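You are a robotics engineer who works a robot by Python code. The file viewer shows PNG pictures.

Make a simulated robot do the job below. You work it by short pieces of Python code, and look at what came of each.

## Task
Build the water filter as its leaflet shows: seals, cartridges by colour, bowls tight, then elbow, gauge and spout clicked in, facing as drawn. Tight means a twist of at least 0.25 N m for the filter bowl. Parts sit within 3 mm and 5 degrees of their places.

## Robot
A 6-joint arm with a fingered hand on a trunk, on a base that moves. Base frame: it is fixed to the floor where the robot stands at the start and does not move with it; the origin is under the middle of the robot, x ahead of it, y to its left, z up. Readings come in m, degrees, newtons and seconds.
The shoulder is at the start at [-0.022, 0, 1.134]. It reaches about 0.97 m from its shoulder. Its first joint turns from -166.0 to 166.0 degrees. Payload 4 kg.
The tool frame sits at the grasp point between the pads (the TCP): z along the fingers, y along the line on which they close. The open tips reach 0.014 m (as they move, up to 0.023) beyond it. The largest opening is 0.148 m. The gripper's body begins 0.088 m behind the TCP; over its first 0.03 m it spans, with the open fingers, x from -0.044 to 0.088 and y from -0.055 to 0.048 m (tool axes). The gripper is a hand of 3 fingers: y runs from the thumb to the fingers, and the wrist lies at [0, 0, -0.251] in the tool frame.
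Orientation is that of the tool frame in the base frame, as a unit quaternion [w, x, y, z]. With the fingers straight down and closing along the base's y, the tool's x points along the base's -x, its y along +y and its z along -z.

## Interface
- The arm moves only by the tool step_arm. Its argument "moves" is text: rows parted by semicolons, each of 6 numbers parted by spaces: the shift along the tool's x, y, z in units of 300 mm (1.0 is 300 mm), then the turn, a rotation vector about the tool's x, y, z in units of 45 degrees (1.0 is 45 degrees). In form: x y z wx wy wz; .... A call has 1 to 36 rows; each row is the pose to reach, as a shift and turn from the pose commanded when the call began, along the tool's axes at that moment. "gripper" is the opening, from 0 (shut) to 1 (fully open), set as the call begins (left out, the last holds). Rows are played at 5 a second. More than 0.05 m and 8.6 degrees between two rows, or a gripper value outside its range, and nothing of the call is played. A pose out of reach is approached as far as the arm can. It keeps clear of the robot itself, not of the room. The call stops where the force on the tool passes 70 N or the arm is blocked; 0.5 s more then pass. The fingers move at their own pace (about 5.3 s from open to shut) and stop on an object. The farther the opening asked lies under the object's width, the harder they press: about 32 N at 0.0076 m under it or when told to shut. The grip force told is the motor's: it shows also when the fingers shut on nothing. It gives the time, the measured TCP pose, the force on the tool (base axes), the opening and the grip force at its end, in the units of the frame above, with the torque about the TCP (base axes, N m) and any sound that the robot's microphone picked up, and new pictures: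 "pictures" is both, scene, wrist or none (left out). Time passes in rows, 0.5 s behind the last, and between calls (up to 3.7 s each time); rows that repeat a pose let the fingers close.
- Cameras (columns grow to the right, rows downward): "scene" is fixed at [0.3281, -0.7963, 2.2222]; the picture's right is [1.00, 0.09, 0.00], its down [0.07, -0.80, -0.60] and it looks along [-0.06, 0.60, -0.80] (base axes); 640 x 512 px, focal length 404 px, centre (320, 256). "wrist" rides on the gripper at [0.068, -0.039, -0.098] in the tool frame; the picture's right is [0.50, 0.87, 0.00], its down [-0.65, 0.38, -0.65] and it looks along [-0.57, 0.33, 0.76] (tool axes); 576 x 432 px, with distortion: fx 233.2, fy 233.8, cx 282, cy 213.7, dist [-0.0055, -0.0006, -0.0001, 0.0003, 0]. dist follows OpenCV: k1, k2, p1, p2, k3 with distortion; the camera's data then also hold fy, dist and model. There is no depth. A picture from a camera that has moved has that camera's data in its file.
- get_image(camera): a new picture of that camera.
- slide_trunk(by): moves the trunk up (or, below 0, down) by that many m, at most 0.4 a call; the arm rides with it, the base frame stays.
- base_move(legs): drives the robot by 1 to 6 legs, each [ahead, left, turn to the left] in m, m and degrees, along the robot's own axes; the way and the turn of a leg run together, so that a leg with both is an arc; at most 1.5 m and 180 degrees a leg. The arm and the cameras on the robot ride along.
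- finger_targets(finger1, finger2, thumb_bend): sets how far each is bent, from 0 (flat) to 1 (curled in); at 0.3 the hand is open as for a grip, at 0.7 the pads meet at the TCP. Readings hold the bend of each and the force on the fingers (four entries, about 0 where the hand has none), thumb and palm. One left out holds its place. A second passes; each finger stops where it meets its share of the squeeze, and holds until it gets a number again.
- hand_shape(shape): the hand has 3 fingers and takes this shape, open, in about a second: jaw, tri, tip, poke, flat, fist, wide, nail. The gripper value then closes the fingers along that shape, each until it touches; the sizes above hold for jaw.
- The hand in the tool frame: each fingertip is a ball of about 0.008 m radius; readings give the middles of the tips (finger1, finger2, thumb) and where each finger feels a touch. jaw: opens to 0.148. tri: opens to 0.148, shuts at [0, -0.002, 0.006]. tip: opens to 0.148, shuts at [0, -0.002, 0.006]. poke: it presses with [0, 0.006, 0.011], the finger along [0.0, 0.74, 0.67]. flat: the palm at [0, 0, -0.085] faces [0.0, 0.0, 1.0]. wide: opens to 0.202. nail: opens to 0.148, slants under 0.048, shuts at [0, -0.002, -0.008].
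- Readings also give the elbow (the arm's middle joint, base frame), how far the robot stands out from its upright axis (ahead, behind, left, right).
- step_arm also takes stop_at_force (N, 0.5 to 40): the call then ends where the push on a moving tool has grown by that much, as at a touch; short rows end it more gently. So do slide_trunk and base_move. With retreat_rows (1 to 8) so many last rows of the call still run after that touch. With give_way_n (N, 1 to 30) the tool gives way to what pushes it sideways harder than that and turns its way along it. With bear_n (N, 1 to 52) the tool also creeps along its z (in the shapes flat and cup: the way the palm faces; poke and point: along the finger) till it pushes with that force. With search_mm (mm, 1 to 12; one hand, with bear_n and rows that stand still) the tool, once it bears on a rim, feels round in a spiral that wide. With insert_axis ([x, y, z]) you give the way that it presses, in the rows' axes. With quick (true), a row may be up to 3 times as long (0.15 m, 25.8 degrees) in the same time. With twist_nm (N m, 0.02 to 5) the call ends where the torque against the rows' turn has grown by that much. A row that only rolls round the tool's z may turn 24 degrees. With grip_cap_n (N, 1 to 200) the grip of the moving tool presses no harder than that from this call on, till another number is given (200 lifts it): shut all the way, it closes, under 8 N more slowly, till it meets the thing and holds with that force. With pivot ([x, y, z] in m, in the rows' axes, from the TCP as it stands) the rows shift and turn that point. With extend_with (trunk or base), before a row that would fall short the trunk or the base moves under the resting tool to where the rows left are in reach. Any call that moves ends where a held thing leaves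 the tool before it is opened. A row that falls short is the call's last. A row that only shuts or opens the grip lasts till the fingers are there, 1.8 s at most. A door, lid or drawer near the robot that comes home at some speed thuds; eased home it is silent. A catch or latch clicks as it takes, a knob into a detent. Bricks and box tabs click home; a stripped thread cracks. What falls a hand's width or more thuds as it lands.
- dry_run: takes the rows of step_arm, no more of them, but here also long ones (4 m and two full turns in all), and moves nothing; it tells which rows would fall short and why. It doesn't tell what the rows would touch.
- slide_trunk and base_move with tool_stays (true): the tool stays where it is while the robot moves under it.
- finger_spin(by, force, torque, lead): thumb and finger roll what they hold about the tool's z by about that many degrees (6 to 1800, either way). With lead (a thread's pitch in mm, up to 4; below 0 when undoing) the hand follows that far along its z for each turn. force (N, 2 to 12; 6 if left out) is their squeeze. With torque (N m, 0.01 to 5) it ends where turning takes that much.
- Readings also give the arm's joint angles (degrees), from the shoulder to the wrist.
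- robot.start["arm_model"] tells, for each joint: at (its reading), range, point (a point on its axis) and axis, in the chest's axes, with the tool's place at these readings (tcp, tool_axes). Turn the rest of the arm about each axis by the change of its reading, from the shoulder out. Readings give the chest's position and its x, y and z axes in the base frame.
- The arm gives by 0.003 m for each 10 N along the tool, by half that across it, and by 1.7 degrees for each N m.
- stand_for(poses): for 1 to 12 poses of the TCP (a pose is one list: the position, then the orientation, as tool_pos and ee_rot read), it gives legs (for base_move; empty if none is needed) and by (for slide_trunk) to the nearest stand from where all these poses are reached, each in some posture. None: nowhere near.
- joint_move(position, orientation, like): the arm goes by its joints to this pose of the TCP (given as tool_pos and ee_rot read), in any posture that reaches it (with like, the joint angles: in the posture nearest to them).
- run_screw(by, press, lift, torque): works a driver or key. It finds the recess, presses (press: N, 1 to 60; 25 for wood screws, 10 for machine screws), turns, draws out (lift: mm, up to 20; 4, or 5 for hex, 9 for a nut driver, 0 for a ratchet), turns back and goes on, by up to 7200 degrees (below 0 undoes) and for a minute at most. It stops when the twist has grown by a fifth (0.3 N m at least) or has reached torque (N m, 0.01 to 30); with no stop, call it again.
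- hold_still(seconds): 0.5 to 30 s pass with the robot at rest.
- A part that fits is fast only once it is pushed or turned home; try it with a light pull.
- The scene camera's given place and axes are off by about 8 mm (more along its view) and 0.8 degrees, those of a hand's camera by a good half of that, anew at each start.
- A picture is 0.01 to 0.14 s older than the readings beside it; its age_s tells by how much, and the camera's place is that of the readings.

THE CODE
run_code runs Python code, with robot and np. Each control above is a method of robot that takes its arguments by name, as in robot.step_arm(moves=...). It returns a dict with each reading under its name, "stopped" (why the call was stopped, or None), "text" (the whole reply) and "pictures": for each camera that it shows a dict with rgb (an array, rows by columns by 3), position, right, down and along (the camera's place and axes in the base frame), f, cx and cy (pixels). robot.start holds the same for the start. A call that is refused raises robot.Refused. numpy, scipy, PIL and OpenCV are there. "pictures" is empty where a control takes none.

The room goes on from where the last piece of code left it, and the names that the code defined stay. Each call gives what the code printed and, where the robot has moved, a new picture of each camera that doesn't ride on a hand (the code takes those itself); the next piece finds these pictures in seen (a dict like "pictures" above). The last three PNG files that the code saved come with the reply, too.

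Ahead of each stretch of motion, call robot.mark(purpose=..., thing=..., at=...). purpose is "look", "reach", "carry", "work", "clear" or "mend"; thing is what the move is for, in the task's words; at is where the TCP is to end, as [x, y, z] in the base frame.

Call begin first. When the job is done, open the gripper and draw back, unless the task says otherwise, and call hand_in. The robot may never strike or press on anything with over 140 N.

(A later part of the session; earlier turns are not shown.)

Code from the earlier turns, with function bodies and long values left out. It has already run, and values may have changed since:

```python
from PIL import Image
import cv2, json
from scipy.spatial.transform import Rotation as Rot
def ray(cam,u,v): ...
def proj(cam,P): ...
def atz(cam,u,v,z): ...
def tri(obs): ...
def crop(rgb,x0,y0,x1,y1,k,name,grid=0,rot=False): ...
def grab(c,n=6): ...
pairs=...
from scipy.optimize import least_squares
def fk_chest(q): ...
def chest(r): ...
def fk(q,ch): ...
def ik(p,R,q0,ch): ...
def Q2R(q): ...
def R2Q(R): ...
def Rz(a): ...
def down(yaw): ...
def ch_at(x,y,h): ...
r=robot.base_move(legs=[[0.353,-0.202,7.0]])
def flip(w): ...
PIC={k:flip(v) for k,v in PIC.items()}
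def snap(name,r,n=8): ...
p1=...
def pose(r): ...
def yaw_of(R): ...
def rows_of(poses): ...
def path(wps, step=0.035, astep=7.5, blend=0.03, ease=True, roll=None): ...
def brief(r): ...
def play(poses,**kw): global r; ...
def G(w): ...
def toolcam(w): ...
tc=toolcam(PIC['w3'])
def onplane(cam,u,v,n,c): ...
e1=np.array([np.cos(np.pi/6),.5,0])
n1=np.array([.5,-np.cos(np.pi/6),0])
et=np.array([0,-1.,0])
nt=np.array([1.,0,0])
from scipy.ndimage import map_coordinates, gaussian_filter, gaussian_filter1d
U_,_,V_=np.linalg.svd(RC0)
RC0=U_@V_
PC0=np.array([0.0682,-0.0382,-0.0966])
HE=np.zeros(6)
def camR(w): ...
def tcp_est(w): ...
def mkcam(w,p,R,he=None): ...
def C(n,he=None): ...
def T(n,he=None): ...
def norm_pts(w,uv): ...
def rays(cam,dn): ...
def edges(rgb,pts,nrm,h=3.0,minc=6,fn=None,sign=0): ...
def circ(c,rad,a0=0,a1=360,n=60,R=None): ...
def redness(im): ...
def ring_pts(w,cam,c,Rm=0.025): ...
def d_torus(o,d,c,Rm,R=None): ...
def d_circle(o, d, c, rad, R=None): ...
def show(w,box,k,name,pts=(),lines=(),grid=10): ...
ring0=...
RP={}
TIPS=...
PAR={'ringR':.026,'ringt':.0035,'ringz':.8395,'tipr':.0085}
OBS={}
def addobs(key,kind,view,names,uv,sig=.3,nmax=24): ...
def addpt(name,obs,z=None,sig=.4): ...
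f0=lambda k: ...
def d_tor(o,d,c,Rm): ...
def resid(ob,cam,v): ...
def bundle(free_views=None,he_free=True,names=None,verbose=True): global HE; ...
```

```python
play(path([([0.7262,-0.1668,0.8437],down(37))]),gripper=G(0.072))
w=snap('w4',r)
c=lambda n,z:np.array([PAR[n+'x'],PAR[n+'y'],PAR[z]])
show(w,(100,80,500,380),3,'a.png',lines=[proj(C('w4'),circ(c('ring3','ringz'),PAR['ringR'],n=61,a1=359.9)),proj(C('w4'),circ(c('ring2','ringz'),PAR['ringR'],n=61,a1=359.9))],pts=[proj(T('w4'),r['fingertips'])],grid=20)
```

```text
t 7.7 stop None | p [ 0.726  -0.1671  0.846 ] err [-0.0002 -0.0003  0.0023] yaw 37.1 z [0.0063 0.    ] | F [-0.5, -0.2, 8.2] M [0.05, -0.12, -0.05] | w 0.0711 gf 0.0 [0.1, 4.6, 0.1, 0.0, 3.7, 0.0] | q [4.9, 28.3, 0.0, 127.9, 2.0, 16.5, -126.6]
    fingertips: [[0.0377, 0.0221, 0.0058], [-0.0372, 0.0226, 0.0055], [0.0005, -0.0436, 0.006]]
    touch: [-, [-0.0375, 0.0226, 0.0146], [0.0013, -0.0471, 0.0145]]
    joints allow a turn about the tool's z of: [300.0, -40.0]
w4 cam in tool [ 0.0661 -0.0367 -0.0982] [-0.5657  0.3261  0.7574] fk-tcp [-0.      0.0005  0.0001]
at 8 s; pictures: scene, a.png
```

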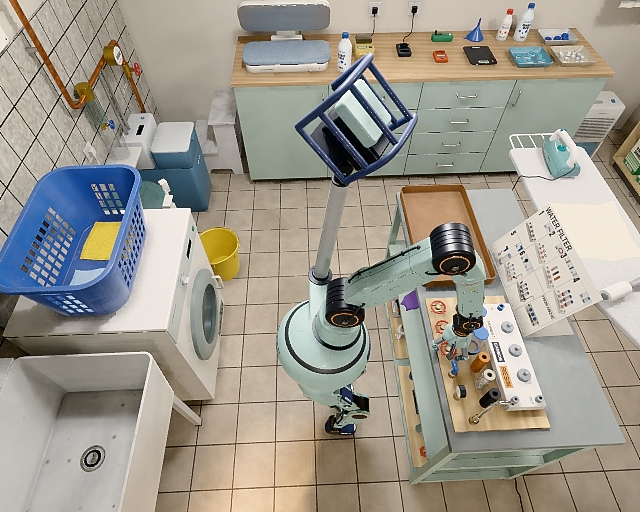

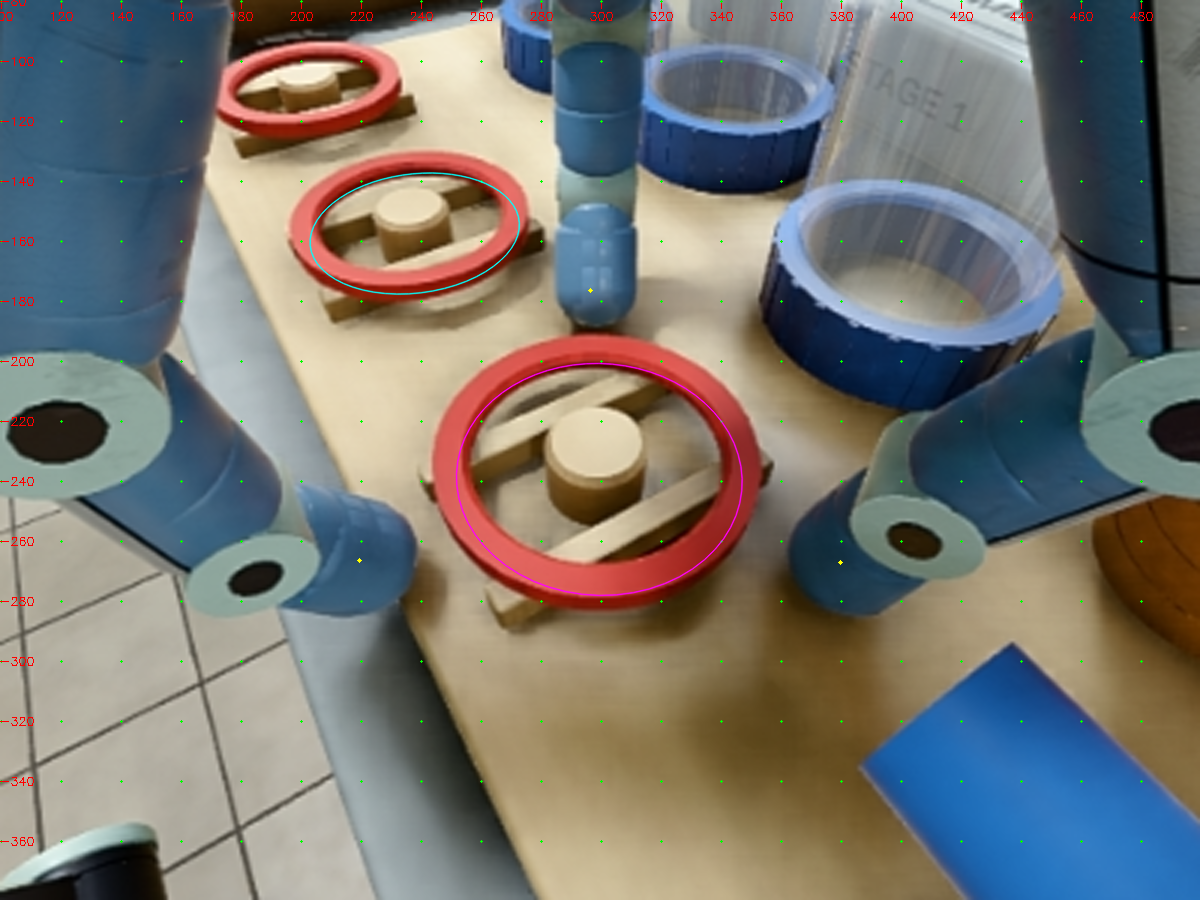

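```python
_res0=resid
def d_washer(o,d,c,ro,ri,h,R=None):
    ax=np.array([0,0,1.]) if R is None else R[:,2]
    mid=d_circle(o,d,c,(ro+ri)/2,R)
    a=np.minimum(d_circle(o,d,c+ax*h/2,ro,R),d_circle(o,d,c-ax*h/2,ro,R))
    b=np.maximum(d_circle(o,d,c+ax*h/2,ri,R),d_circle(o,d,c-ax*h/2,ri,R))
    return np.where(mid>0,a,b)
def resid(ob,cam,v):
    if ob['kind']=='prior': return np.array([(v[0]-ob['val'])/ob['sig']])
    if ob['kind']=='washer':
        o,d=rays(cam,ob['dn']);c=np.array(v[:3]);return d_washer(o,d,c,*v[3:])*233/np.linalg.norm(c-o)/ob['sig']
    return _res0(ob,cam,v)
def prior(name,val,sig,view): OBS['prior'+name,view]=dict(kind='prior',view=view,names=[name],val=val,sig=sig)
prior('boardz',.8315,.0004,'w4')
PAR.update(ringro=.029,ringri=.0225,ringh=.004)
for i in (2,3): RP[i,'w4']=ring_pts(PIC['w4'],C('w4'),c(f'ring{i}','ringz'))
for (i,n),uv in RP.items(): addobs(f'ring{i}','washer',n,[f'ring{i}x',f'ring{i}y','ringz','ringro','ringri','ringh'],uv,sig=.3 if n!='w1' else .5)
bundle()
crop(PIC['w4']['rgb'],230,130,460,300,6,'a.png',10)
```

```text
HE mm [-0.5803  3.0158  3.6981] deg [-0.1062  0.018   0.2124] sd [0.3661 0.3186 0.6035] [0.1028 0.1078 0.1205]
w0 dp [0.2 0.3 0.5] [ 0.09 -0.32  0.12] p [ 0.2031 -0.3693  1.0861]
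w1 dp [0.1 0.3 0.4] [ 0.07 -0.07  0.03] p [ 0.6112 -0.5202  1.0861]
w2 dp [-0.2 -0.  -0.2] [-0.11  0.   -0.01] p [ 0.6909 -0.2579  0.994 ]
w3 dp [0.1 0.1 0.7] [-0.12 -0.04  0.03] p [ 0.7219 -0.1712  0.9165]
w4 dp [-0.2 -0.8 -1.1] [-0.07  0.17 -0.05] p [ 0.7262 -0.1667  0.8456]
blackx 0.8322(1.1), blacky -0.3442(0.6), boardz 0.8313(0.4), bowl3x 0.8072(2.5), bowl3y -0.1508(2.5), bowlz 0.9527(1.7), cLx 0.6567(1.0), cLy 0.0376(1.6), cRx 0.7232(1.5), cRy -0.4458(1.2), cartz 0.9299(1.1), orangex 0.8151(1.1), orangey -0.2247(0.9), ring1x 0.7017(0.7), ring1y 0.0022(1.5), ring2x 0.7138(0.6), ring2y -0.0818(1.1), ring3x 0.7259(0.5), ring3y -0.1662(0.7), ringh 0.0033(0.1), ringri 0.0226(0.1), ringro 0.0288(0.2), ringz 0.8391(1.1), whitex 0.8231(1.4), whitey -0.2848(1.2), tipr 0.0080(0.2)
worst [(1.3, 'ring3x', 'w4'), (1.3, 'ring2x', 'w4'), (1.2, 'cLx', 'w0'), (0.9, 'ring2x', 'w3'), (0.9, 'ring1x', 'w3')]
at 8 s; pictures: a.png
```

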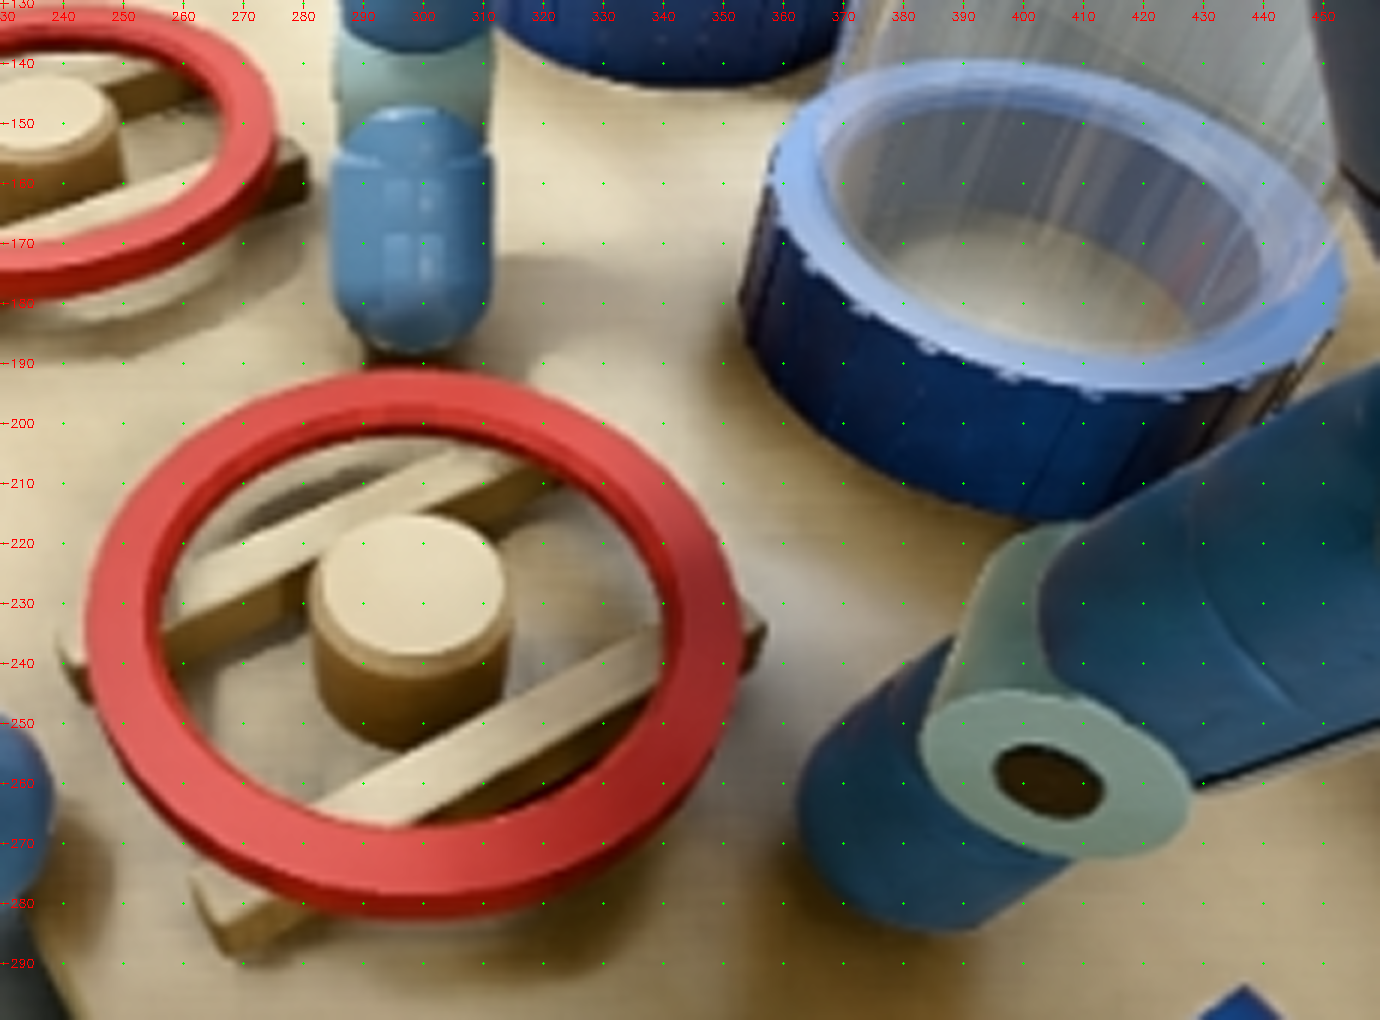

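```python
p=[0.7261,-0.1664,0.8463]
play([(p,down(37))]*3,gripper=0,grip_cap_n=8)
w=snap('w5',r);crop(w['rgb'],100,80,500,380,3,'a.png',20)
```

```text
t 8.8 stop None | p [ 0.7262 -0.1639  0.8472] err [0.0001 0.0025 0.0009] yaw 37.1 z [0.0051 0.0038] | F [0.8, 0.5, 3.7] M [0.17, -0.04, 0.0] | w 0.0546 gf 0.0 [0.4, 3.4, 0.1, 0.0, 1.2, 0.0] | q [4.8, 28.1, 0.0, 127.9, 2.7, 16.6, -127.1]
    mean force: [0.07, 0.83, 3.65]
    fingertips: [[0.037, 0.0215, 0.0054], [-0.0338, 0.0202, 0.0054], [0.001, -0.0318, 0.0065]]
    touch: [[0.0346, 0.0253, 0.0142], [-0.0339, 0.0208, 0.0166], [-0.0031, -0.0259, 0.0076]]
    joints allow a turn about the tool's z of: [300.0, -40.0]
w5 cam in tool [ 0.0692 -0.0382 -0.0978] [-0.5678  0.3247  0.7565] fk-tcp [ 0.0005 -0.0009 -0.0001]
at 9 s; pictures: scene, a.png
```

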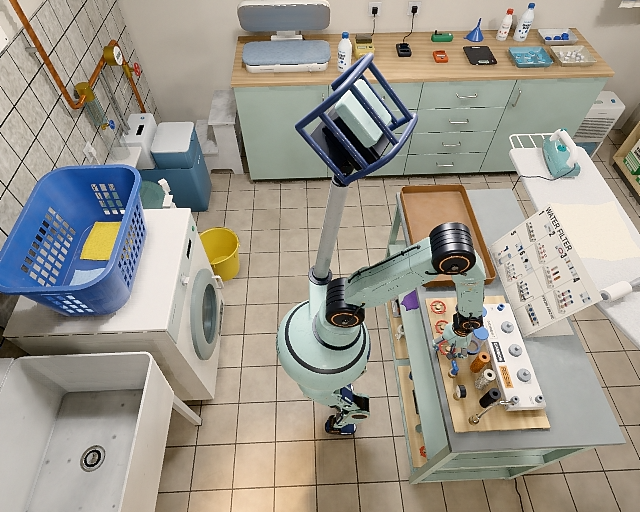

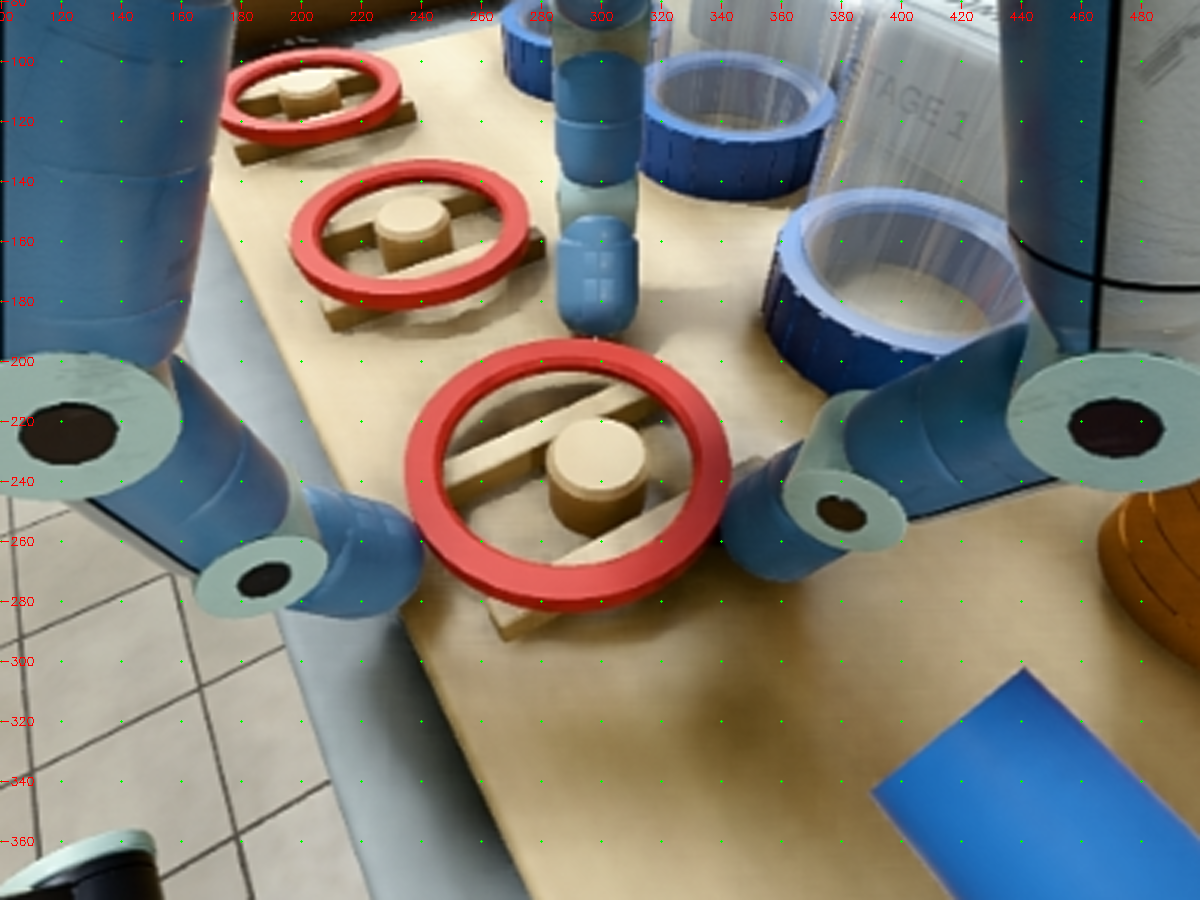

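```python
p=[0.7261,-0.1664,0.8482]
play([(p,down(37))]*2)
w=snap('w6',r);crop(w['rgb'],100,80,500,380,3,'a.png',20)
```

```text
t 9.7 stop None | p [ 0.726  -0.1655  0.8493] err [-0.0001  0.0009  0.0011] yaw 36.9 z [ 0.0025 -0.0013] | F [-0.6, 0.4, 0.2] M [-0.01, -0.02, -0.03] | w 0.051 gf 7.7 [1.6, 1.4, 0.0, 0.0, 0.8, 0.0] | q [4.7, 27.9, 0.0, 127.9, 1.7, 16.9, -126.2]
    fingertips: [[0.037, 0.0215, 0.0054], [-0.0259, 0.0152, 0.0055], [-0.0002, -0.0301, 0.0058]]
    touch: [[0.0297, 0.0189, 0.0059], [-0.0206, 0.0127, 0.0065], [0.0024, -0.0238, 0.006]]
    joints allow a turn about the tool's z of: [300.0, -40.0]
w6 cam in tool [ 0.0686 -0.0388 -0.0947] [-0.5664  0.3263  0.7568] fk-tcp [-0.0007 -0.0007 -0.001 ]
at 10 s; pictures: scene, a.png
```

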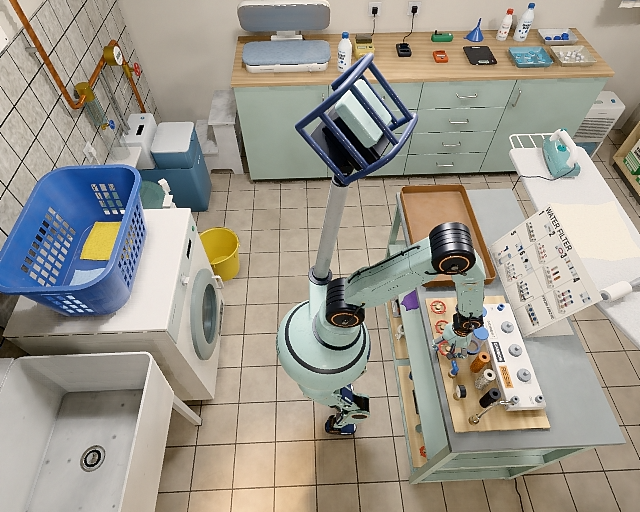

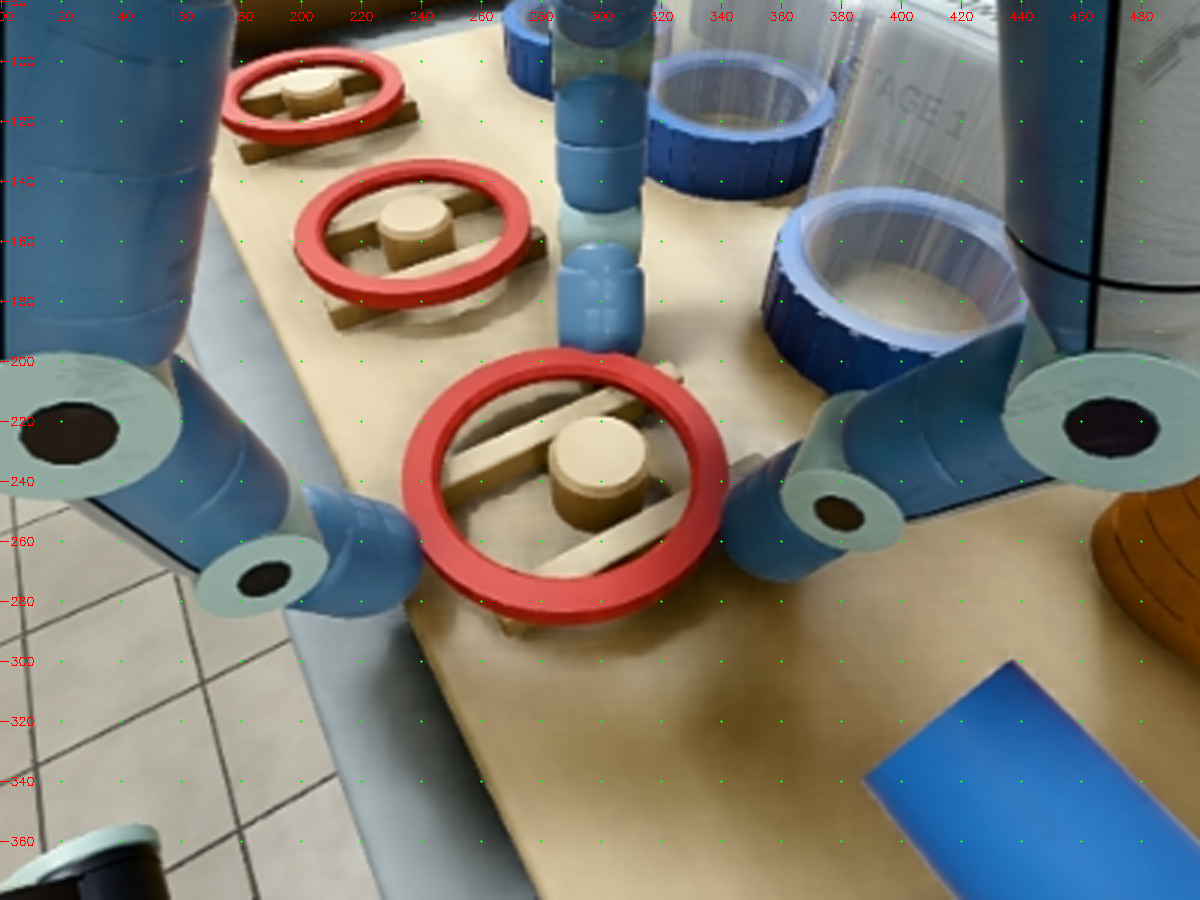

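```python
n1,_=tri([(C('w1'),234,112.8),(C('w2'),359.5,124)]);n2,_=tri([(C('w1'),262,119.8),(C('w2'),409.3,144.6),(C('w0'),575-220.5,431-349)]);n3=2*n2-n1
print(n1,n2,n3, atz(C('w0'),575-192.7,431-344.8,n2[2]))
assert abs(n3[0]-.965)<.025 and abs(n3[1]+.24)<.025
robot.mark(purpose='carry',thing='seal',at=[0.965,-0.245,0.88])
play(path([([0.724,-0.1664,1.0],down(37)),([0.93,-0.235,1.0],down(37)),([0.965,-0.245,0.95],down(37))],step=0.04,blend=0.035))
w=snap('w7',r);crop(w['rgb'],0,0,576,432,2,'a.png',20)
```

```text
[ 0.9406 -0.0728  0.8943] [ 0.9497 -0.1643  0.8988] [ 0.9588 -0.2559  0.9033] [ 0.9556 -0.2545  0.8988]
t 12.8 stop None | p [ 0.9637 -0.2446  0.9504] err [-0.0013  0.0004  0.0004] yaw 36.9 z [ 0.0006 -0.0019] | F [0.5, -0.3, -0.5] M [-0.01, 0.0, -0.01] | w 0.0494 gf 7.7 [8.2, 6.7, 0.1, 0.0, 5.5, 0.0] | q [13.1, 42.8, 0.0, 71.4, 1.8, 58.9, -133.8]
    fingertips: [[0.0357, 0.0215, 0.0052], [-0.0259, 0.0152, 0.0055], [-0.0002, -0.0283, 0.005]]
    touch: [[0.0301, 0.0197, 0.0052], [-0.0202, 0.0143, 0.0061], [0.0015, -0.0219, 0.0048]]
    joints allow a turn about the tool's z of: [300.0, -30.0]
w7 cam in tool [ 0.0676 -0.0385 -0.0974] [-0.5667  0.3278  0.7558] fk-tcp [-0.0003  0.0002 -0.0009]
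at 13 s; pictures: scene, a.png
```

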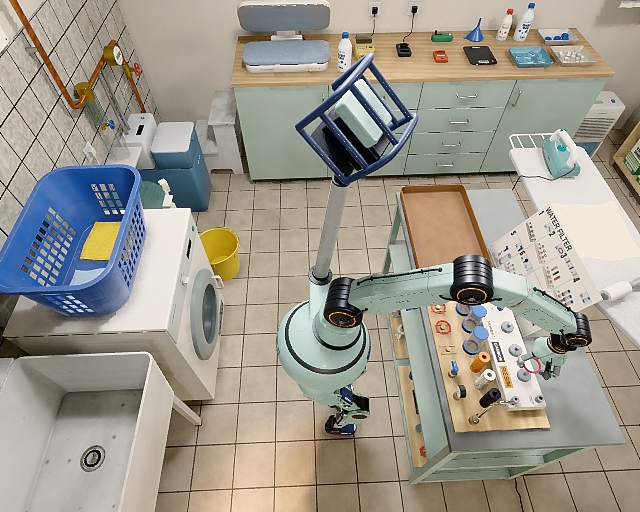

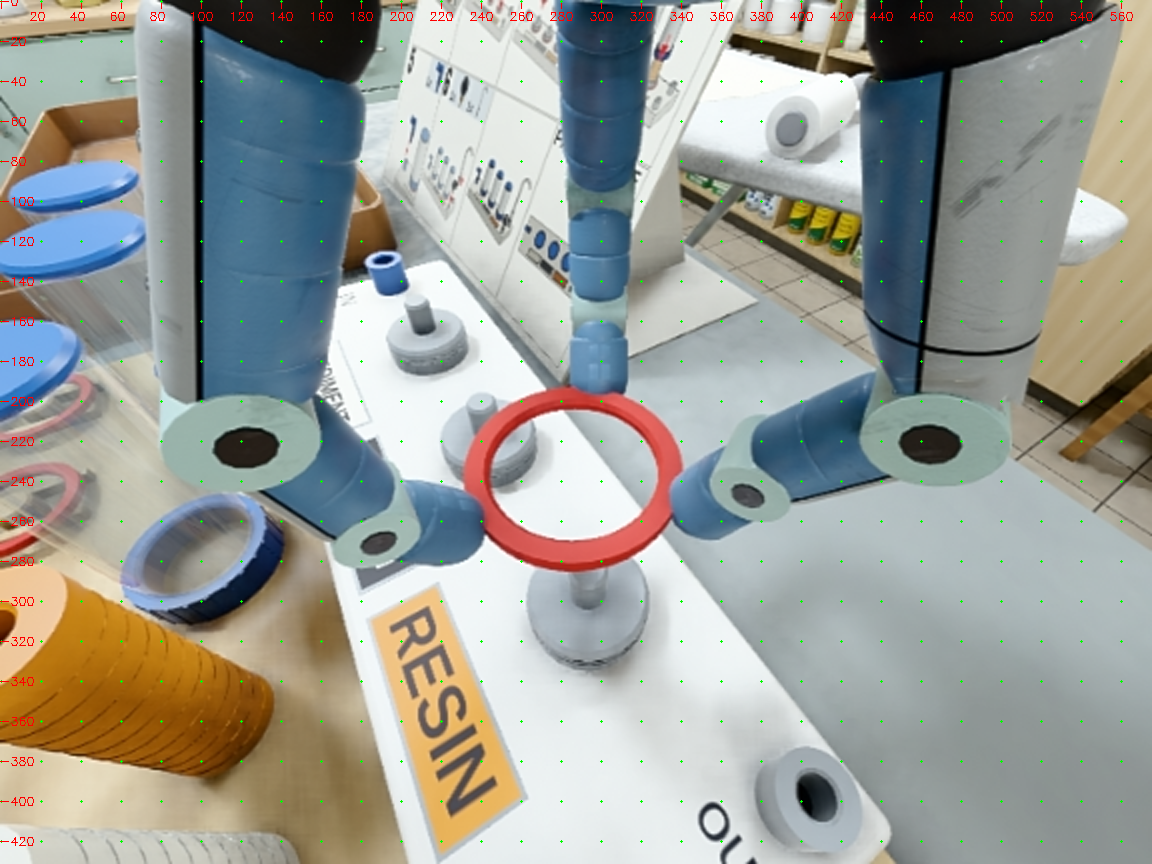

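```python
crop(PIC['w7']['rgb'],170,115,290,255,8,'a.png',10)
crop(PIC['w7']['rgb'],250,260,450,432,7,'b.png',10)
crop(PIC['w2']['rgb'],310,100,480,210,8,'c.png',10)
```

```text
at 13 s; pictures: a.png, b.png, c.png
```

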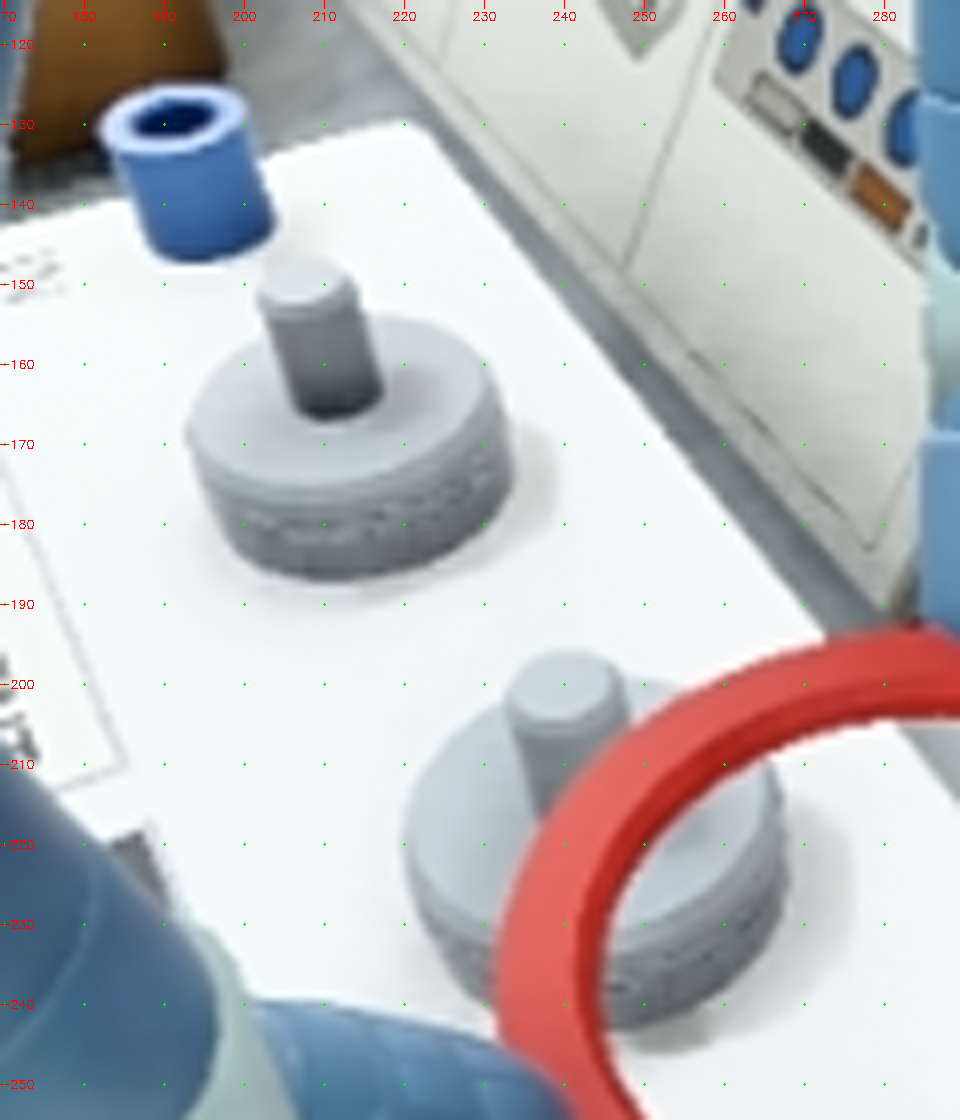

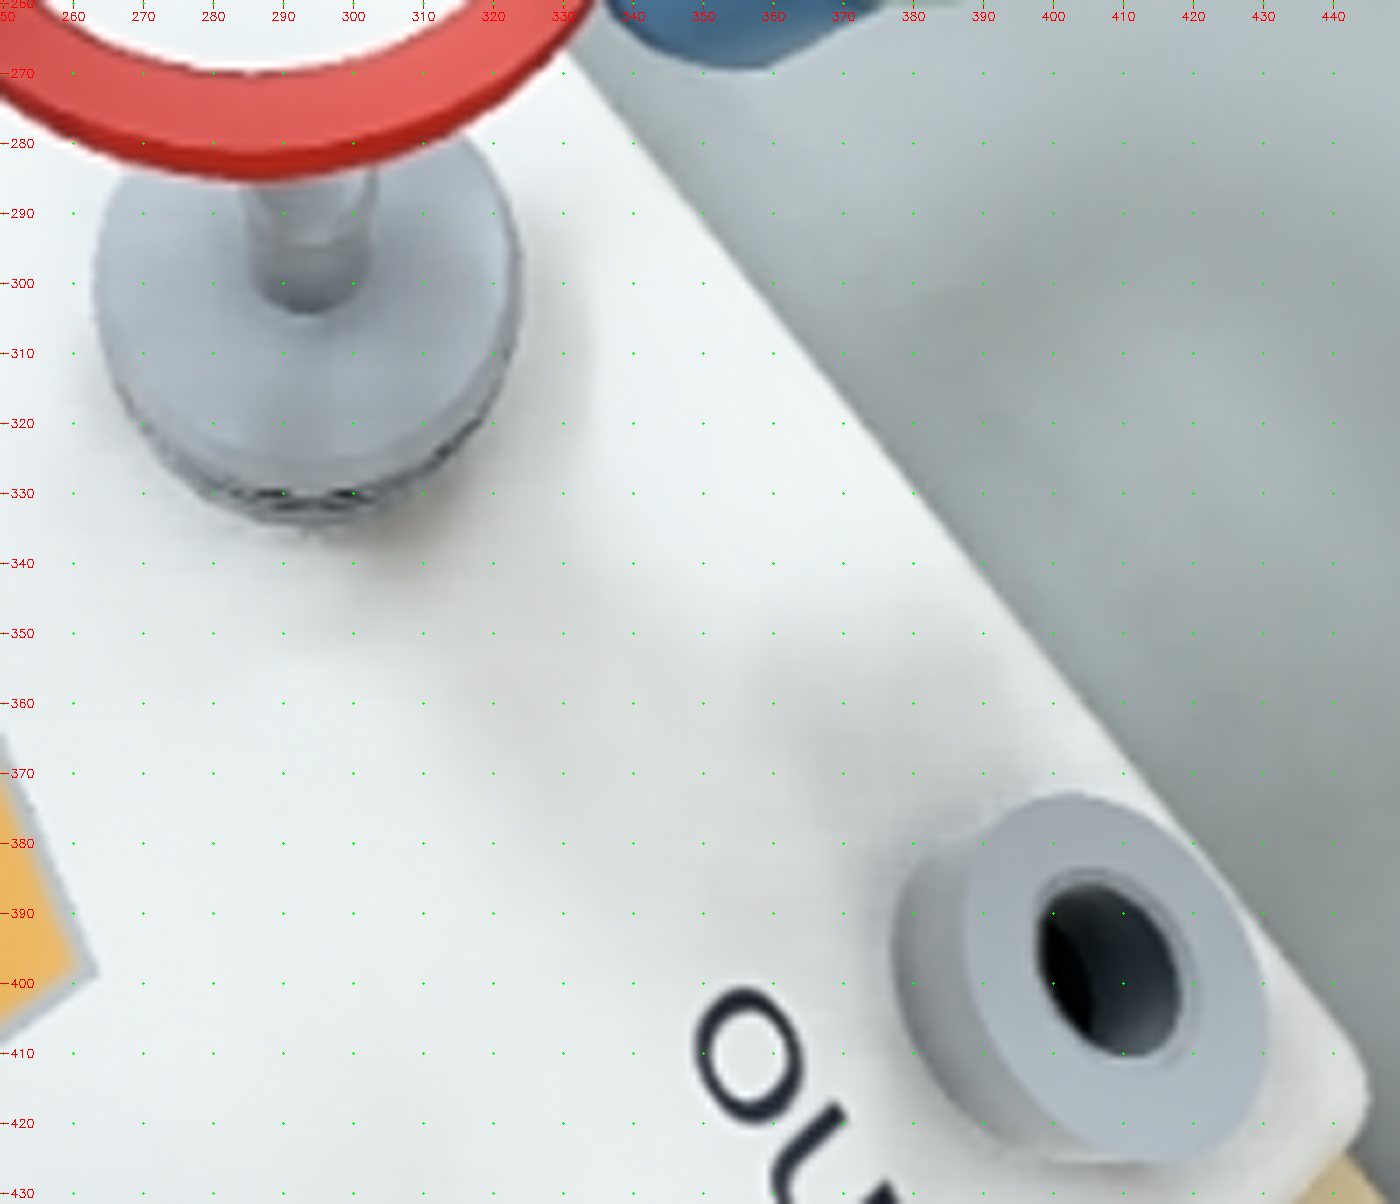

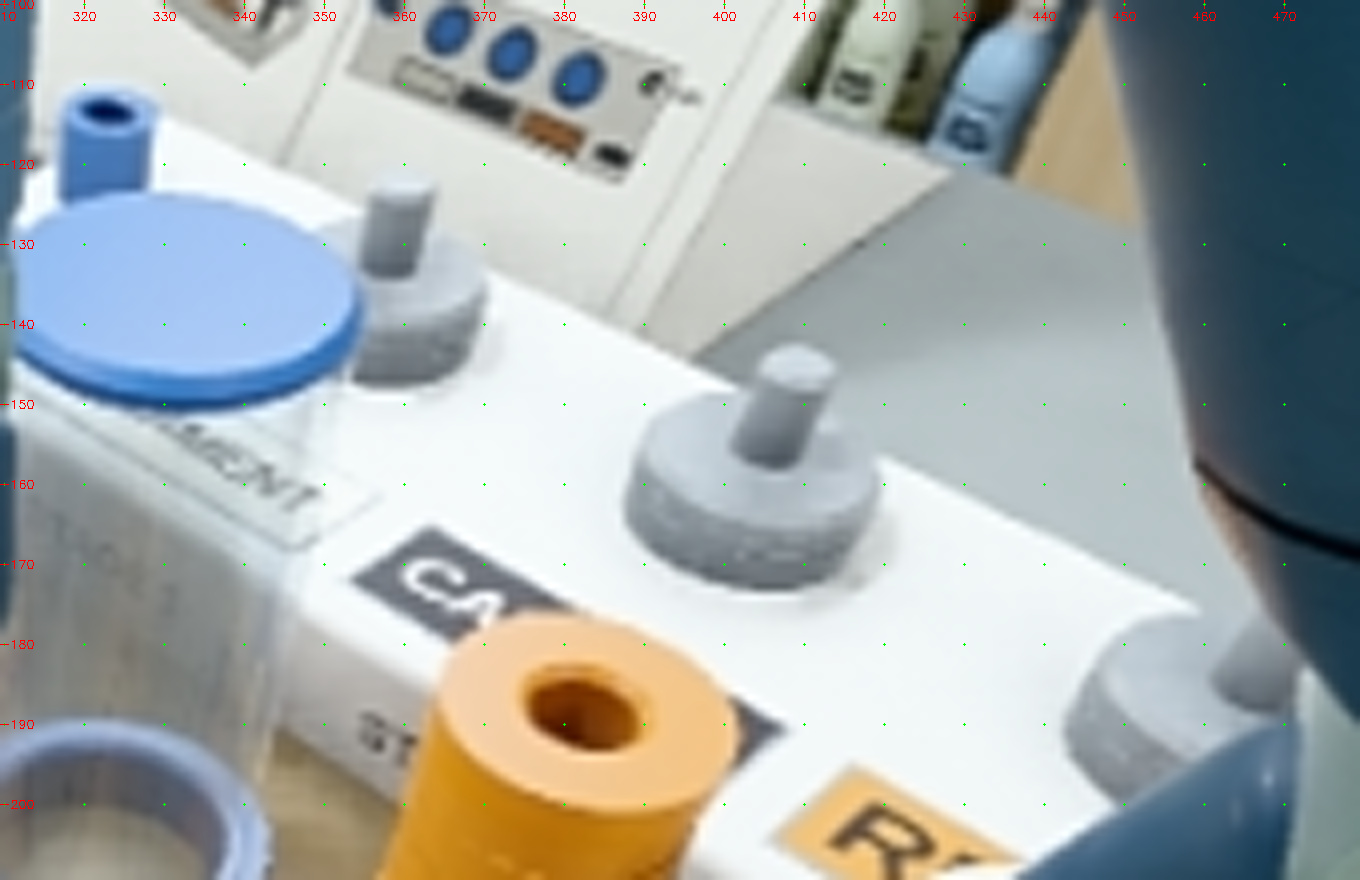

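```python
_res1=resid
def d_solid(o,d,x,y,z0,z1,rad,R=None):
    o=o-np.array([x,y,z0]);h=z1-z0
    if R is not None: o=o@R;d=d@R
    t=-(d[:,:2]@o[:2])/(d[:,:2]**2).sum(1);z=np.clip(o[2]+t*d[:,2],min(0,h),max(0,h))
    X=o+d*((z-o[2])/d[:,2])[:,None];X[:,2]=0;rr=np.linalg.norm(X,axis=1);e=X/rr[:,None];tt=np.c_[-e[:,1],e[:,0],0*rr]
    nn=np.cross(d,tt);nn/=np.linalg.norm(nn,axis=1)[:,None];return (rr-rad)*np.abs((nn*e).sum(1))
def resid(ob,cam,v):
    if ob['kind']=='solid':
        o,d=rays(cam,ob['dn']);return d_solid(o,d,*v)*233/np.linalg.norm(np.array(v[:3])-o)/ob['sig']
    return _res1(ob,cam,v)
def resample(H,n):
    H=np.vstack([H,H[:1]]);s_=np.r_[0,np.cumsum(np.linalg.norm(np.diff(H,axis=0),axis=1))];t=np.linspace(0,s_[-1],n,endpoint=False)
    P=np.c_[np.interp(t,s_,H[:,0]),np.interp(t,s_,H[:,1])];tg=np.roll(P,-1,0)-np.roll(P,1,0);N=np.c_[tg[:,1],-tg[:,0]];N/=np.linalg.norm(N,axis=1)[:,None]
    if ((P-P.mean(0))*N).sum()<0:N=-N
    return P,N
def sil(cam,x,y,z0,z1,rad,n=48):
    uv=proj(cam,np.vstack([circ([x,y,z0],rad),circ([x,y,z1],rad)]));return resample(cv2.convexHull(uv.astype(np.float32))[:,0].astype(float),n)
def col(w,P): return np.array([map_coordinates(w['rgb'][...,k].astype(float),[P[:,1],P[:,0]],order=1) for k in range(3)]).T
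def autosolid(key,view,names,test,h=3,sig=.4):
    w=PIC[view];P,N=sil(C(view),*[PAR[n] for n in names]);E,ok=edges(w['rgb'],P,N,h)
    ok&=test(col(w,E-1.5*N),col(w,E+2*N))
    if ok.sum()>=5: addobs(key,'solid',view,names,E[ok],sig)
    return E[ok]
def autocircle(key,view,names,test=lambda a,b:True,h=2,sig=.4):
    w=PIC[view];v=[PAR[n] for n in names];P,N=resample(proj(C(view),circ(v[:3],v[3])),36);E,ok=edges(w['rgb'],P,N,h)
    ok&=test(col(w,E-1.5*N),col(w,E+1.5*N))
    if ok.sum()>=5: addobs(key,'circle',view,names,E[ok],sig)
    return E[ok]
grey=lambda a,b:(np.ptp(a,axis=1)<32)&(np.ptp(b,axis=1)<22)&(b.mean(1)>185)&(b.mean(1)>a.mean(1)+12)
addpt('in',{'w7':(191.3,129.2),'w2':(322.9,113.2),'w1':(211,110.6)},'sockz')
addpt('out',{'w7':(408.6,398.2),'w1':(327.3,138.8)},'sockz')
addpt('n1',{'w7':(207.5,149.6),'w2':(359.8,122.8)},'pegz',.6)
addpt('n2',{'w7':(240.1,200.3),'w2':(409.2,145),'w1':(262,119.8)},'pegz',.6)
bundle()
PAR['neckz']=PAR['pegz']-.018;PAR['topz']=PAR['pegz']-.032;PAR['neckr']=.021
PAR['n3x'],PAR['n3y']=2*PAR['n2x']-PAR['n1x'],2*PAR['n2y']-PAR['n1y']
PAR['gx'],PAR['gy']=atz(C('w1'),312.6,156,PAR['sockz'])[:2];addpt('g',{'w1':(312.6,156)},'sockz')
for it in range(2):
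    E={v:[autosolid(f'neck{i}',v,[f'n{i}x',f'n{i}y','topz','neckz','neckr'],grey,h=3 if it==0 else 1.5) for i in (1,2,3) if (v,i)!=('w1',3)] for v in ('w1','w2','w7')}
    bundle(verbose=it==1)
show(PIC['w7'],(170,115,350,345),5,'a.png',E['w7'],[sil(C('w7'),PAR[f'n{i}x'],PAR[f'n{i}y'],PAR['topz'],PAR['neckz'],PAR['neckr'])[0] for i in (1,2,3)])
def ring_in_hand(n):
    t=np.array(PIC[n]['r']['fingertips']);A=2*(t[1:,:2]-t[0,:2]);b=(t[1:,:2]**2).sum(1)-(t[0,:2]**2).sum();cc=np.linalg.solve(A,b)
    print('tips centre',cc,'rad',np.linalg.norm(t[0,:2]-cc))
    uv=ring_pts(PIC[n],T(n),np.r_[cc,.007]);o,d=rays(T(n),norm_pts(PIC[n],uv))
    f=lambda x:d_washer(o,d,x[:3],PAR['ringro'],PAR['ringri'],PAR['ringh'],Rot.from_rotvec([x[3],x[4],0]).as_matrix())*1e3
    q=least_squares(f,np.r_[cc,.007,0,0],loss='soft_l1',f_scale=.2,x_scale=1e-3);print('ring in hand',q.x[:3],np.degrees(q.x[3:]),np.std(q.fun));return q.x[:3]
rh=ring_in_hand('w7')
```

```text
HE mm [-0.4914  3.0732  3.792 ] deg [-0.073   0.0533  0.1603] sd [0.3596 0.314  0.6012] [0.0983 0.1039 0.1045]
w0 dp [0.2 0.3 0.5] [ 0.1  -0.3   0.12] p [ 0.2031 -0.3693  1.0861]
w1 dp [0.1 0.4 0.4] [ 0.08 -0.09  0.06] p [ 0.6112 -0.5201  1.0862]
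w2 dp [-0.3 -0.1 -0.1] [-0.09 -0.01 -0.02] p [ 0.6908 -0.2579  0.9941]
w3 dp [0.1 0.1 0.8] [-0.12 -0.03  0.02] p [ 0.722  -0.1712  0.9167]
w4 dp [-0.1 -0.8 -1. ] [-0.07  0.19 -0.05] p [ 0.7263 -0.1666  0.8457]
w7 dp [-0.  -0.1 -0.3] [-0.03 -0.   -0.01] p [ 0.964  -0.2446  0.9505]
blackx 0.8320(1.1), blacky -0.3441(0.6), boardz 0.8313(0.4), bowl3x 0.8068(2.4), bowl3y -0.1509(2.5), bowlz 0.9531(1.7), cLx 0.6568(0.9), cLy 0.0376(1.6), cRx 0.7236(1.5), cRy -0.4457(1.2), cartz 0.9303(1.0), inx 0.9215(1.0), iny -0.0000(1.5), n1x 0.9325(1.0), n1y -0.0790(1.4), n2x 0.9451(0.8), n2y -0.1661(1.0), orangex 0.8149(1.0), orangey -0.2248(0.9), outx 0.9902(0.9), outy -0.3302(0.7), pegz 0.9021(1.0), ring1x 0.7018(0.6), ring1y 0.0024(1.5), ring2x 0.7138(0.5), ring2y -0.0817(1.0), ring3x 0.7260(0.5), ring3y -0.1661(0.7), ringh 0.0033(0.1), ringri 0.0227(0.1), ringro 0.0288(0.1), ringz 0.8391(1.1), sockz 0.8883(1.1), whitex 0.8229(1.4), whitey -0.2848(1.2), tipr 0.0080(0.2)
worst [(1.3, 'ring3x', 'w4'), (1.3, 'ring2x', 'w4'), (1.2, 'cLx', 'w0'), (0.9, 'ring2x', 'w3'), (0.9, 'ring1x', 'w3')]
HE mm [-0.4028  3.0784  3.9388] deg [-0.0228  0.0774  0.1676] sd [0.3548 0.2987 0.5979] [0.0919 0.0945 0.1007]
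w0 dp [0.2 0.3 0.5] [ 0.1  -0.28  0.12] p [ 0.2031 -0.3693  1.0861]
w1 dp [0.1 0.5 0.3] [ 0.07 -0.1   0.13] p [ 0.6112 -0.52    1.086 ]
w2 dp [-0.6 -0.3  0.1] [-0.1  -0.01 -0.07] p [ 0.6906 -0.2581  0.9944]
w3 dp [0.1 0.1 1. ] [-0.13 -0.03 -0.  ] p [ 0.7219 -0.1712  0.9168]
w4 dp [-0.  -0.8 -0.9] [-0.08  0.2  -0.06] p [ 0.7264 -0.1667  0.8458]
w7 dp [ 0.2  0.1 -0.7] [-0.   -0.01  0.01] p [ 0.9642 -0.2444  0.9501]
blackx 0.8312(1.0), blacky -0.3444(0.5), boardz 0.8314(0.4), bowl3x 0.8061(2.4), bowl3y -0.1514(2.5), bowlz 0.9536(1.7), cLx 0.6570(0.9), cLy 0.0379(1.6), cRx 0.7238(1.5), cRy -0.4457(1.2), cartz 0.9309(1.0), gx 0.9121(1.7), gy -0.3407(1.3), inx 0.9217(0.9), iny -0.0001(1.5), n1x 0.9325(0.7), n1y -0.0803(0.9), n2x 0.9449(0.7), n2y -0.1670(0.7), n3x 0.9570(0.7), n3y -0.2541(0.6), neckr 0.0213(0.1), neckz 0.8833(0.9), orangex 0.8143(1.0), orangey -0.2253(0.8), outx 0.9902(0.8), outy -0.3299(0.6), pegz 0.9027(0.9), ring1x 0.7020(0.6), ring1y 0.0026(1.4), ring2x 0.7140(0.5), ring2y -0.0816(1.0), ring3x 0.7261(0.5), ring3y -0.1660(0.7), ringh 0.0033(0.1), ringri 0.0227(0.1), ringro 0.0288(0.1), ringz 0.8391(1.0), sockz 0.8884(1.1), topz 0.8694(0.9), whitex 0.8222(1.3), whitey -0.2851(1.1), tipr 0.0081(0.2)
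worst [(1.3, 'ring3x', 'w4'), (1.3, 'ring2x', 'w4'), (1.2, 'cLx', 'w0'), (0.9, 'ring2x', 'w3'), (0.9, 'ring1x', 'w3')]
tips centre [0.0063 0.0049] rad 0.03379626812223693
ring in hand [0.0036 0.0058 0.0081] [-0.9075 -0.8626] 0.6906955345189174
at 13 s; pictures: a.png
```

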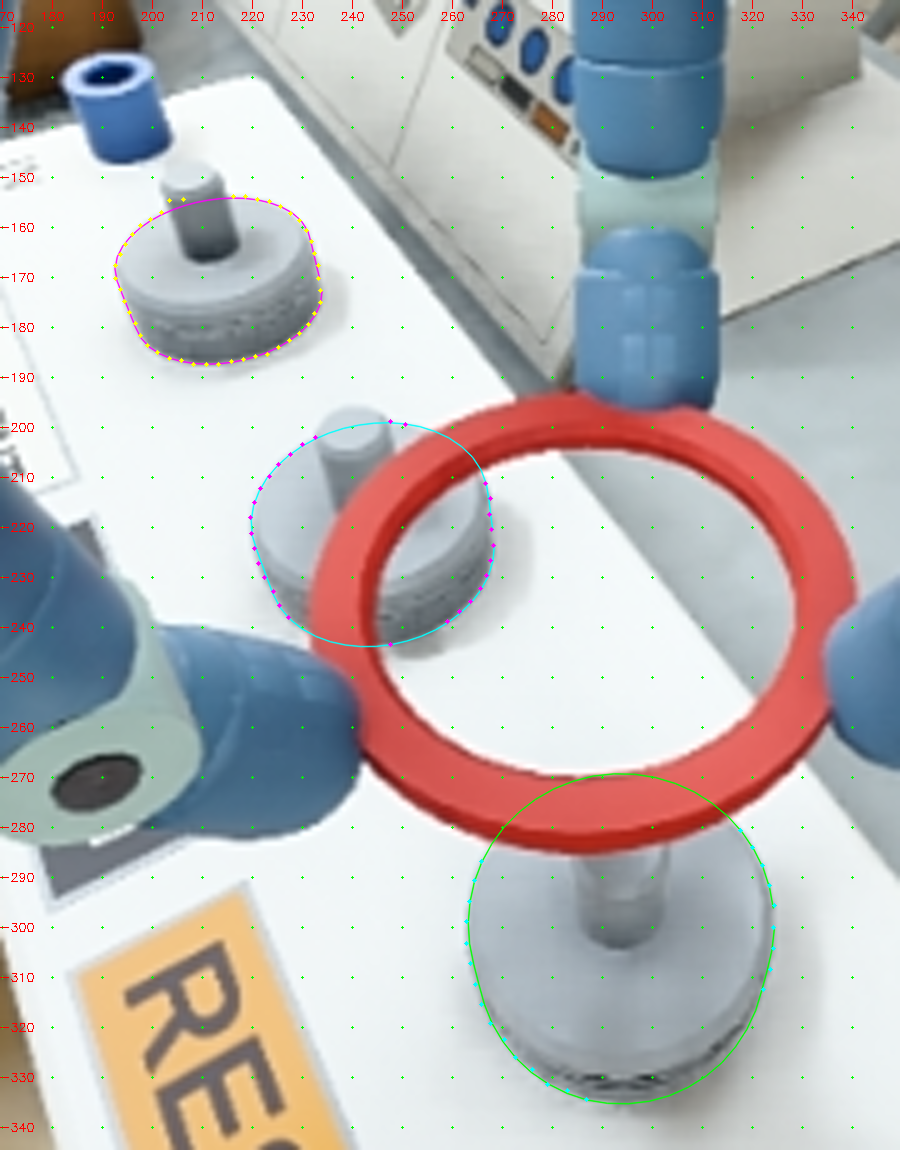

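```python
R=down(37);off=R@np.array([0.0045,0.0054,0]);p=np.array([PAR['n3x'],PAR['n3y'],0.897])-off
play(path([(p+[0,0,.025],R),(p,R)],step=.025,blend=.01))
w=snap('w8',r)
def redfree(w,P): return redness(col(w,P))<12
E=[autosolid(f'neck{i}','w8',[f'n{i}x',f'n{i}y','topz','neckz','neckr'],grey) for i in (1,2)]
bundle(['w8'],False)
rh=ring_in_hand('w8');pp,RR=PIC['w8']['pose'];print(pp+RR@rh,c('n3','neckz'))
show(w,(160,60,380,310),5,'a.png',E,[sil(C('w8'),PAR[f'n{i}x'],PAR[f'n{i}y'],PAR['topz'],PAR['neckz'],PAR['neckr'])[0] for i in (1,2,3)]+[sil(C('w8'),PAR['n3x'],PAR['n3y'],PAR['neckz'],PAR['pegz'],.006)[0]])
```

```text
t 14.1 stop None | p [ 0.9636 -0.2552  0.8978] err [-0.0002  0.0005  0.0008] yaw 36.9 z [ 0.0006 -0.0019] | F [-0.4, 0.0, 0.5] M [0.01, 0.02, 0.0] | w 0.0493 gf 7.7 [8.2, 6.8, 0.0, 0.0, 5.5, 0.0] | q [14.0, 47.1, 0.0, 72.4, 2.1, 53.5, -135.0]
    fingertips: [[0.0357, 0.0215, 0.0052], [-0.0259, 0.0152, 0.0055], [-0.0002, -0.0283, 0.005]]
    touch: [[0.0301, 0.0193, 0.0054], [-0.0197, 0.0141, 0.0066], [0.0015, -0.0223, 0.0053]]
    joints allow a turn about the tool's z of: [300.0, -30.0]
w8 cam in tool [ 0.0685 -0.0374 -0.0963] [-0.5669  0.3259  0.7566] fk-tcp [-0.0006 -0.0003 -0.0005]
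w8 dp [-0.4 -0.6 -0.4] [0.05 0.02 0.08] p [ 0.9629 -0.2556  0.8973]

worst [(0.9, 'n2x', 'w8'), (0.6, 'n1x', 'w8')]
tips centre [0.0063 0.0049] rad 0.03379626812223693
ring in hand [0.0033 0.006  0.0083] [-1.0049 -1.4384] 0.7340711484063442
[ 0.9566 -0.2528  0.8889] [ 0.957  -0.2541  0.8833]
at 14 s; pictures: scene, a.png
```

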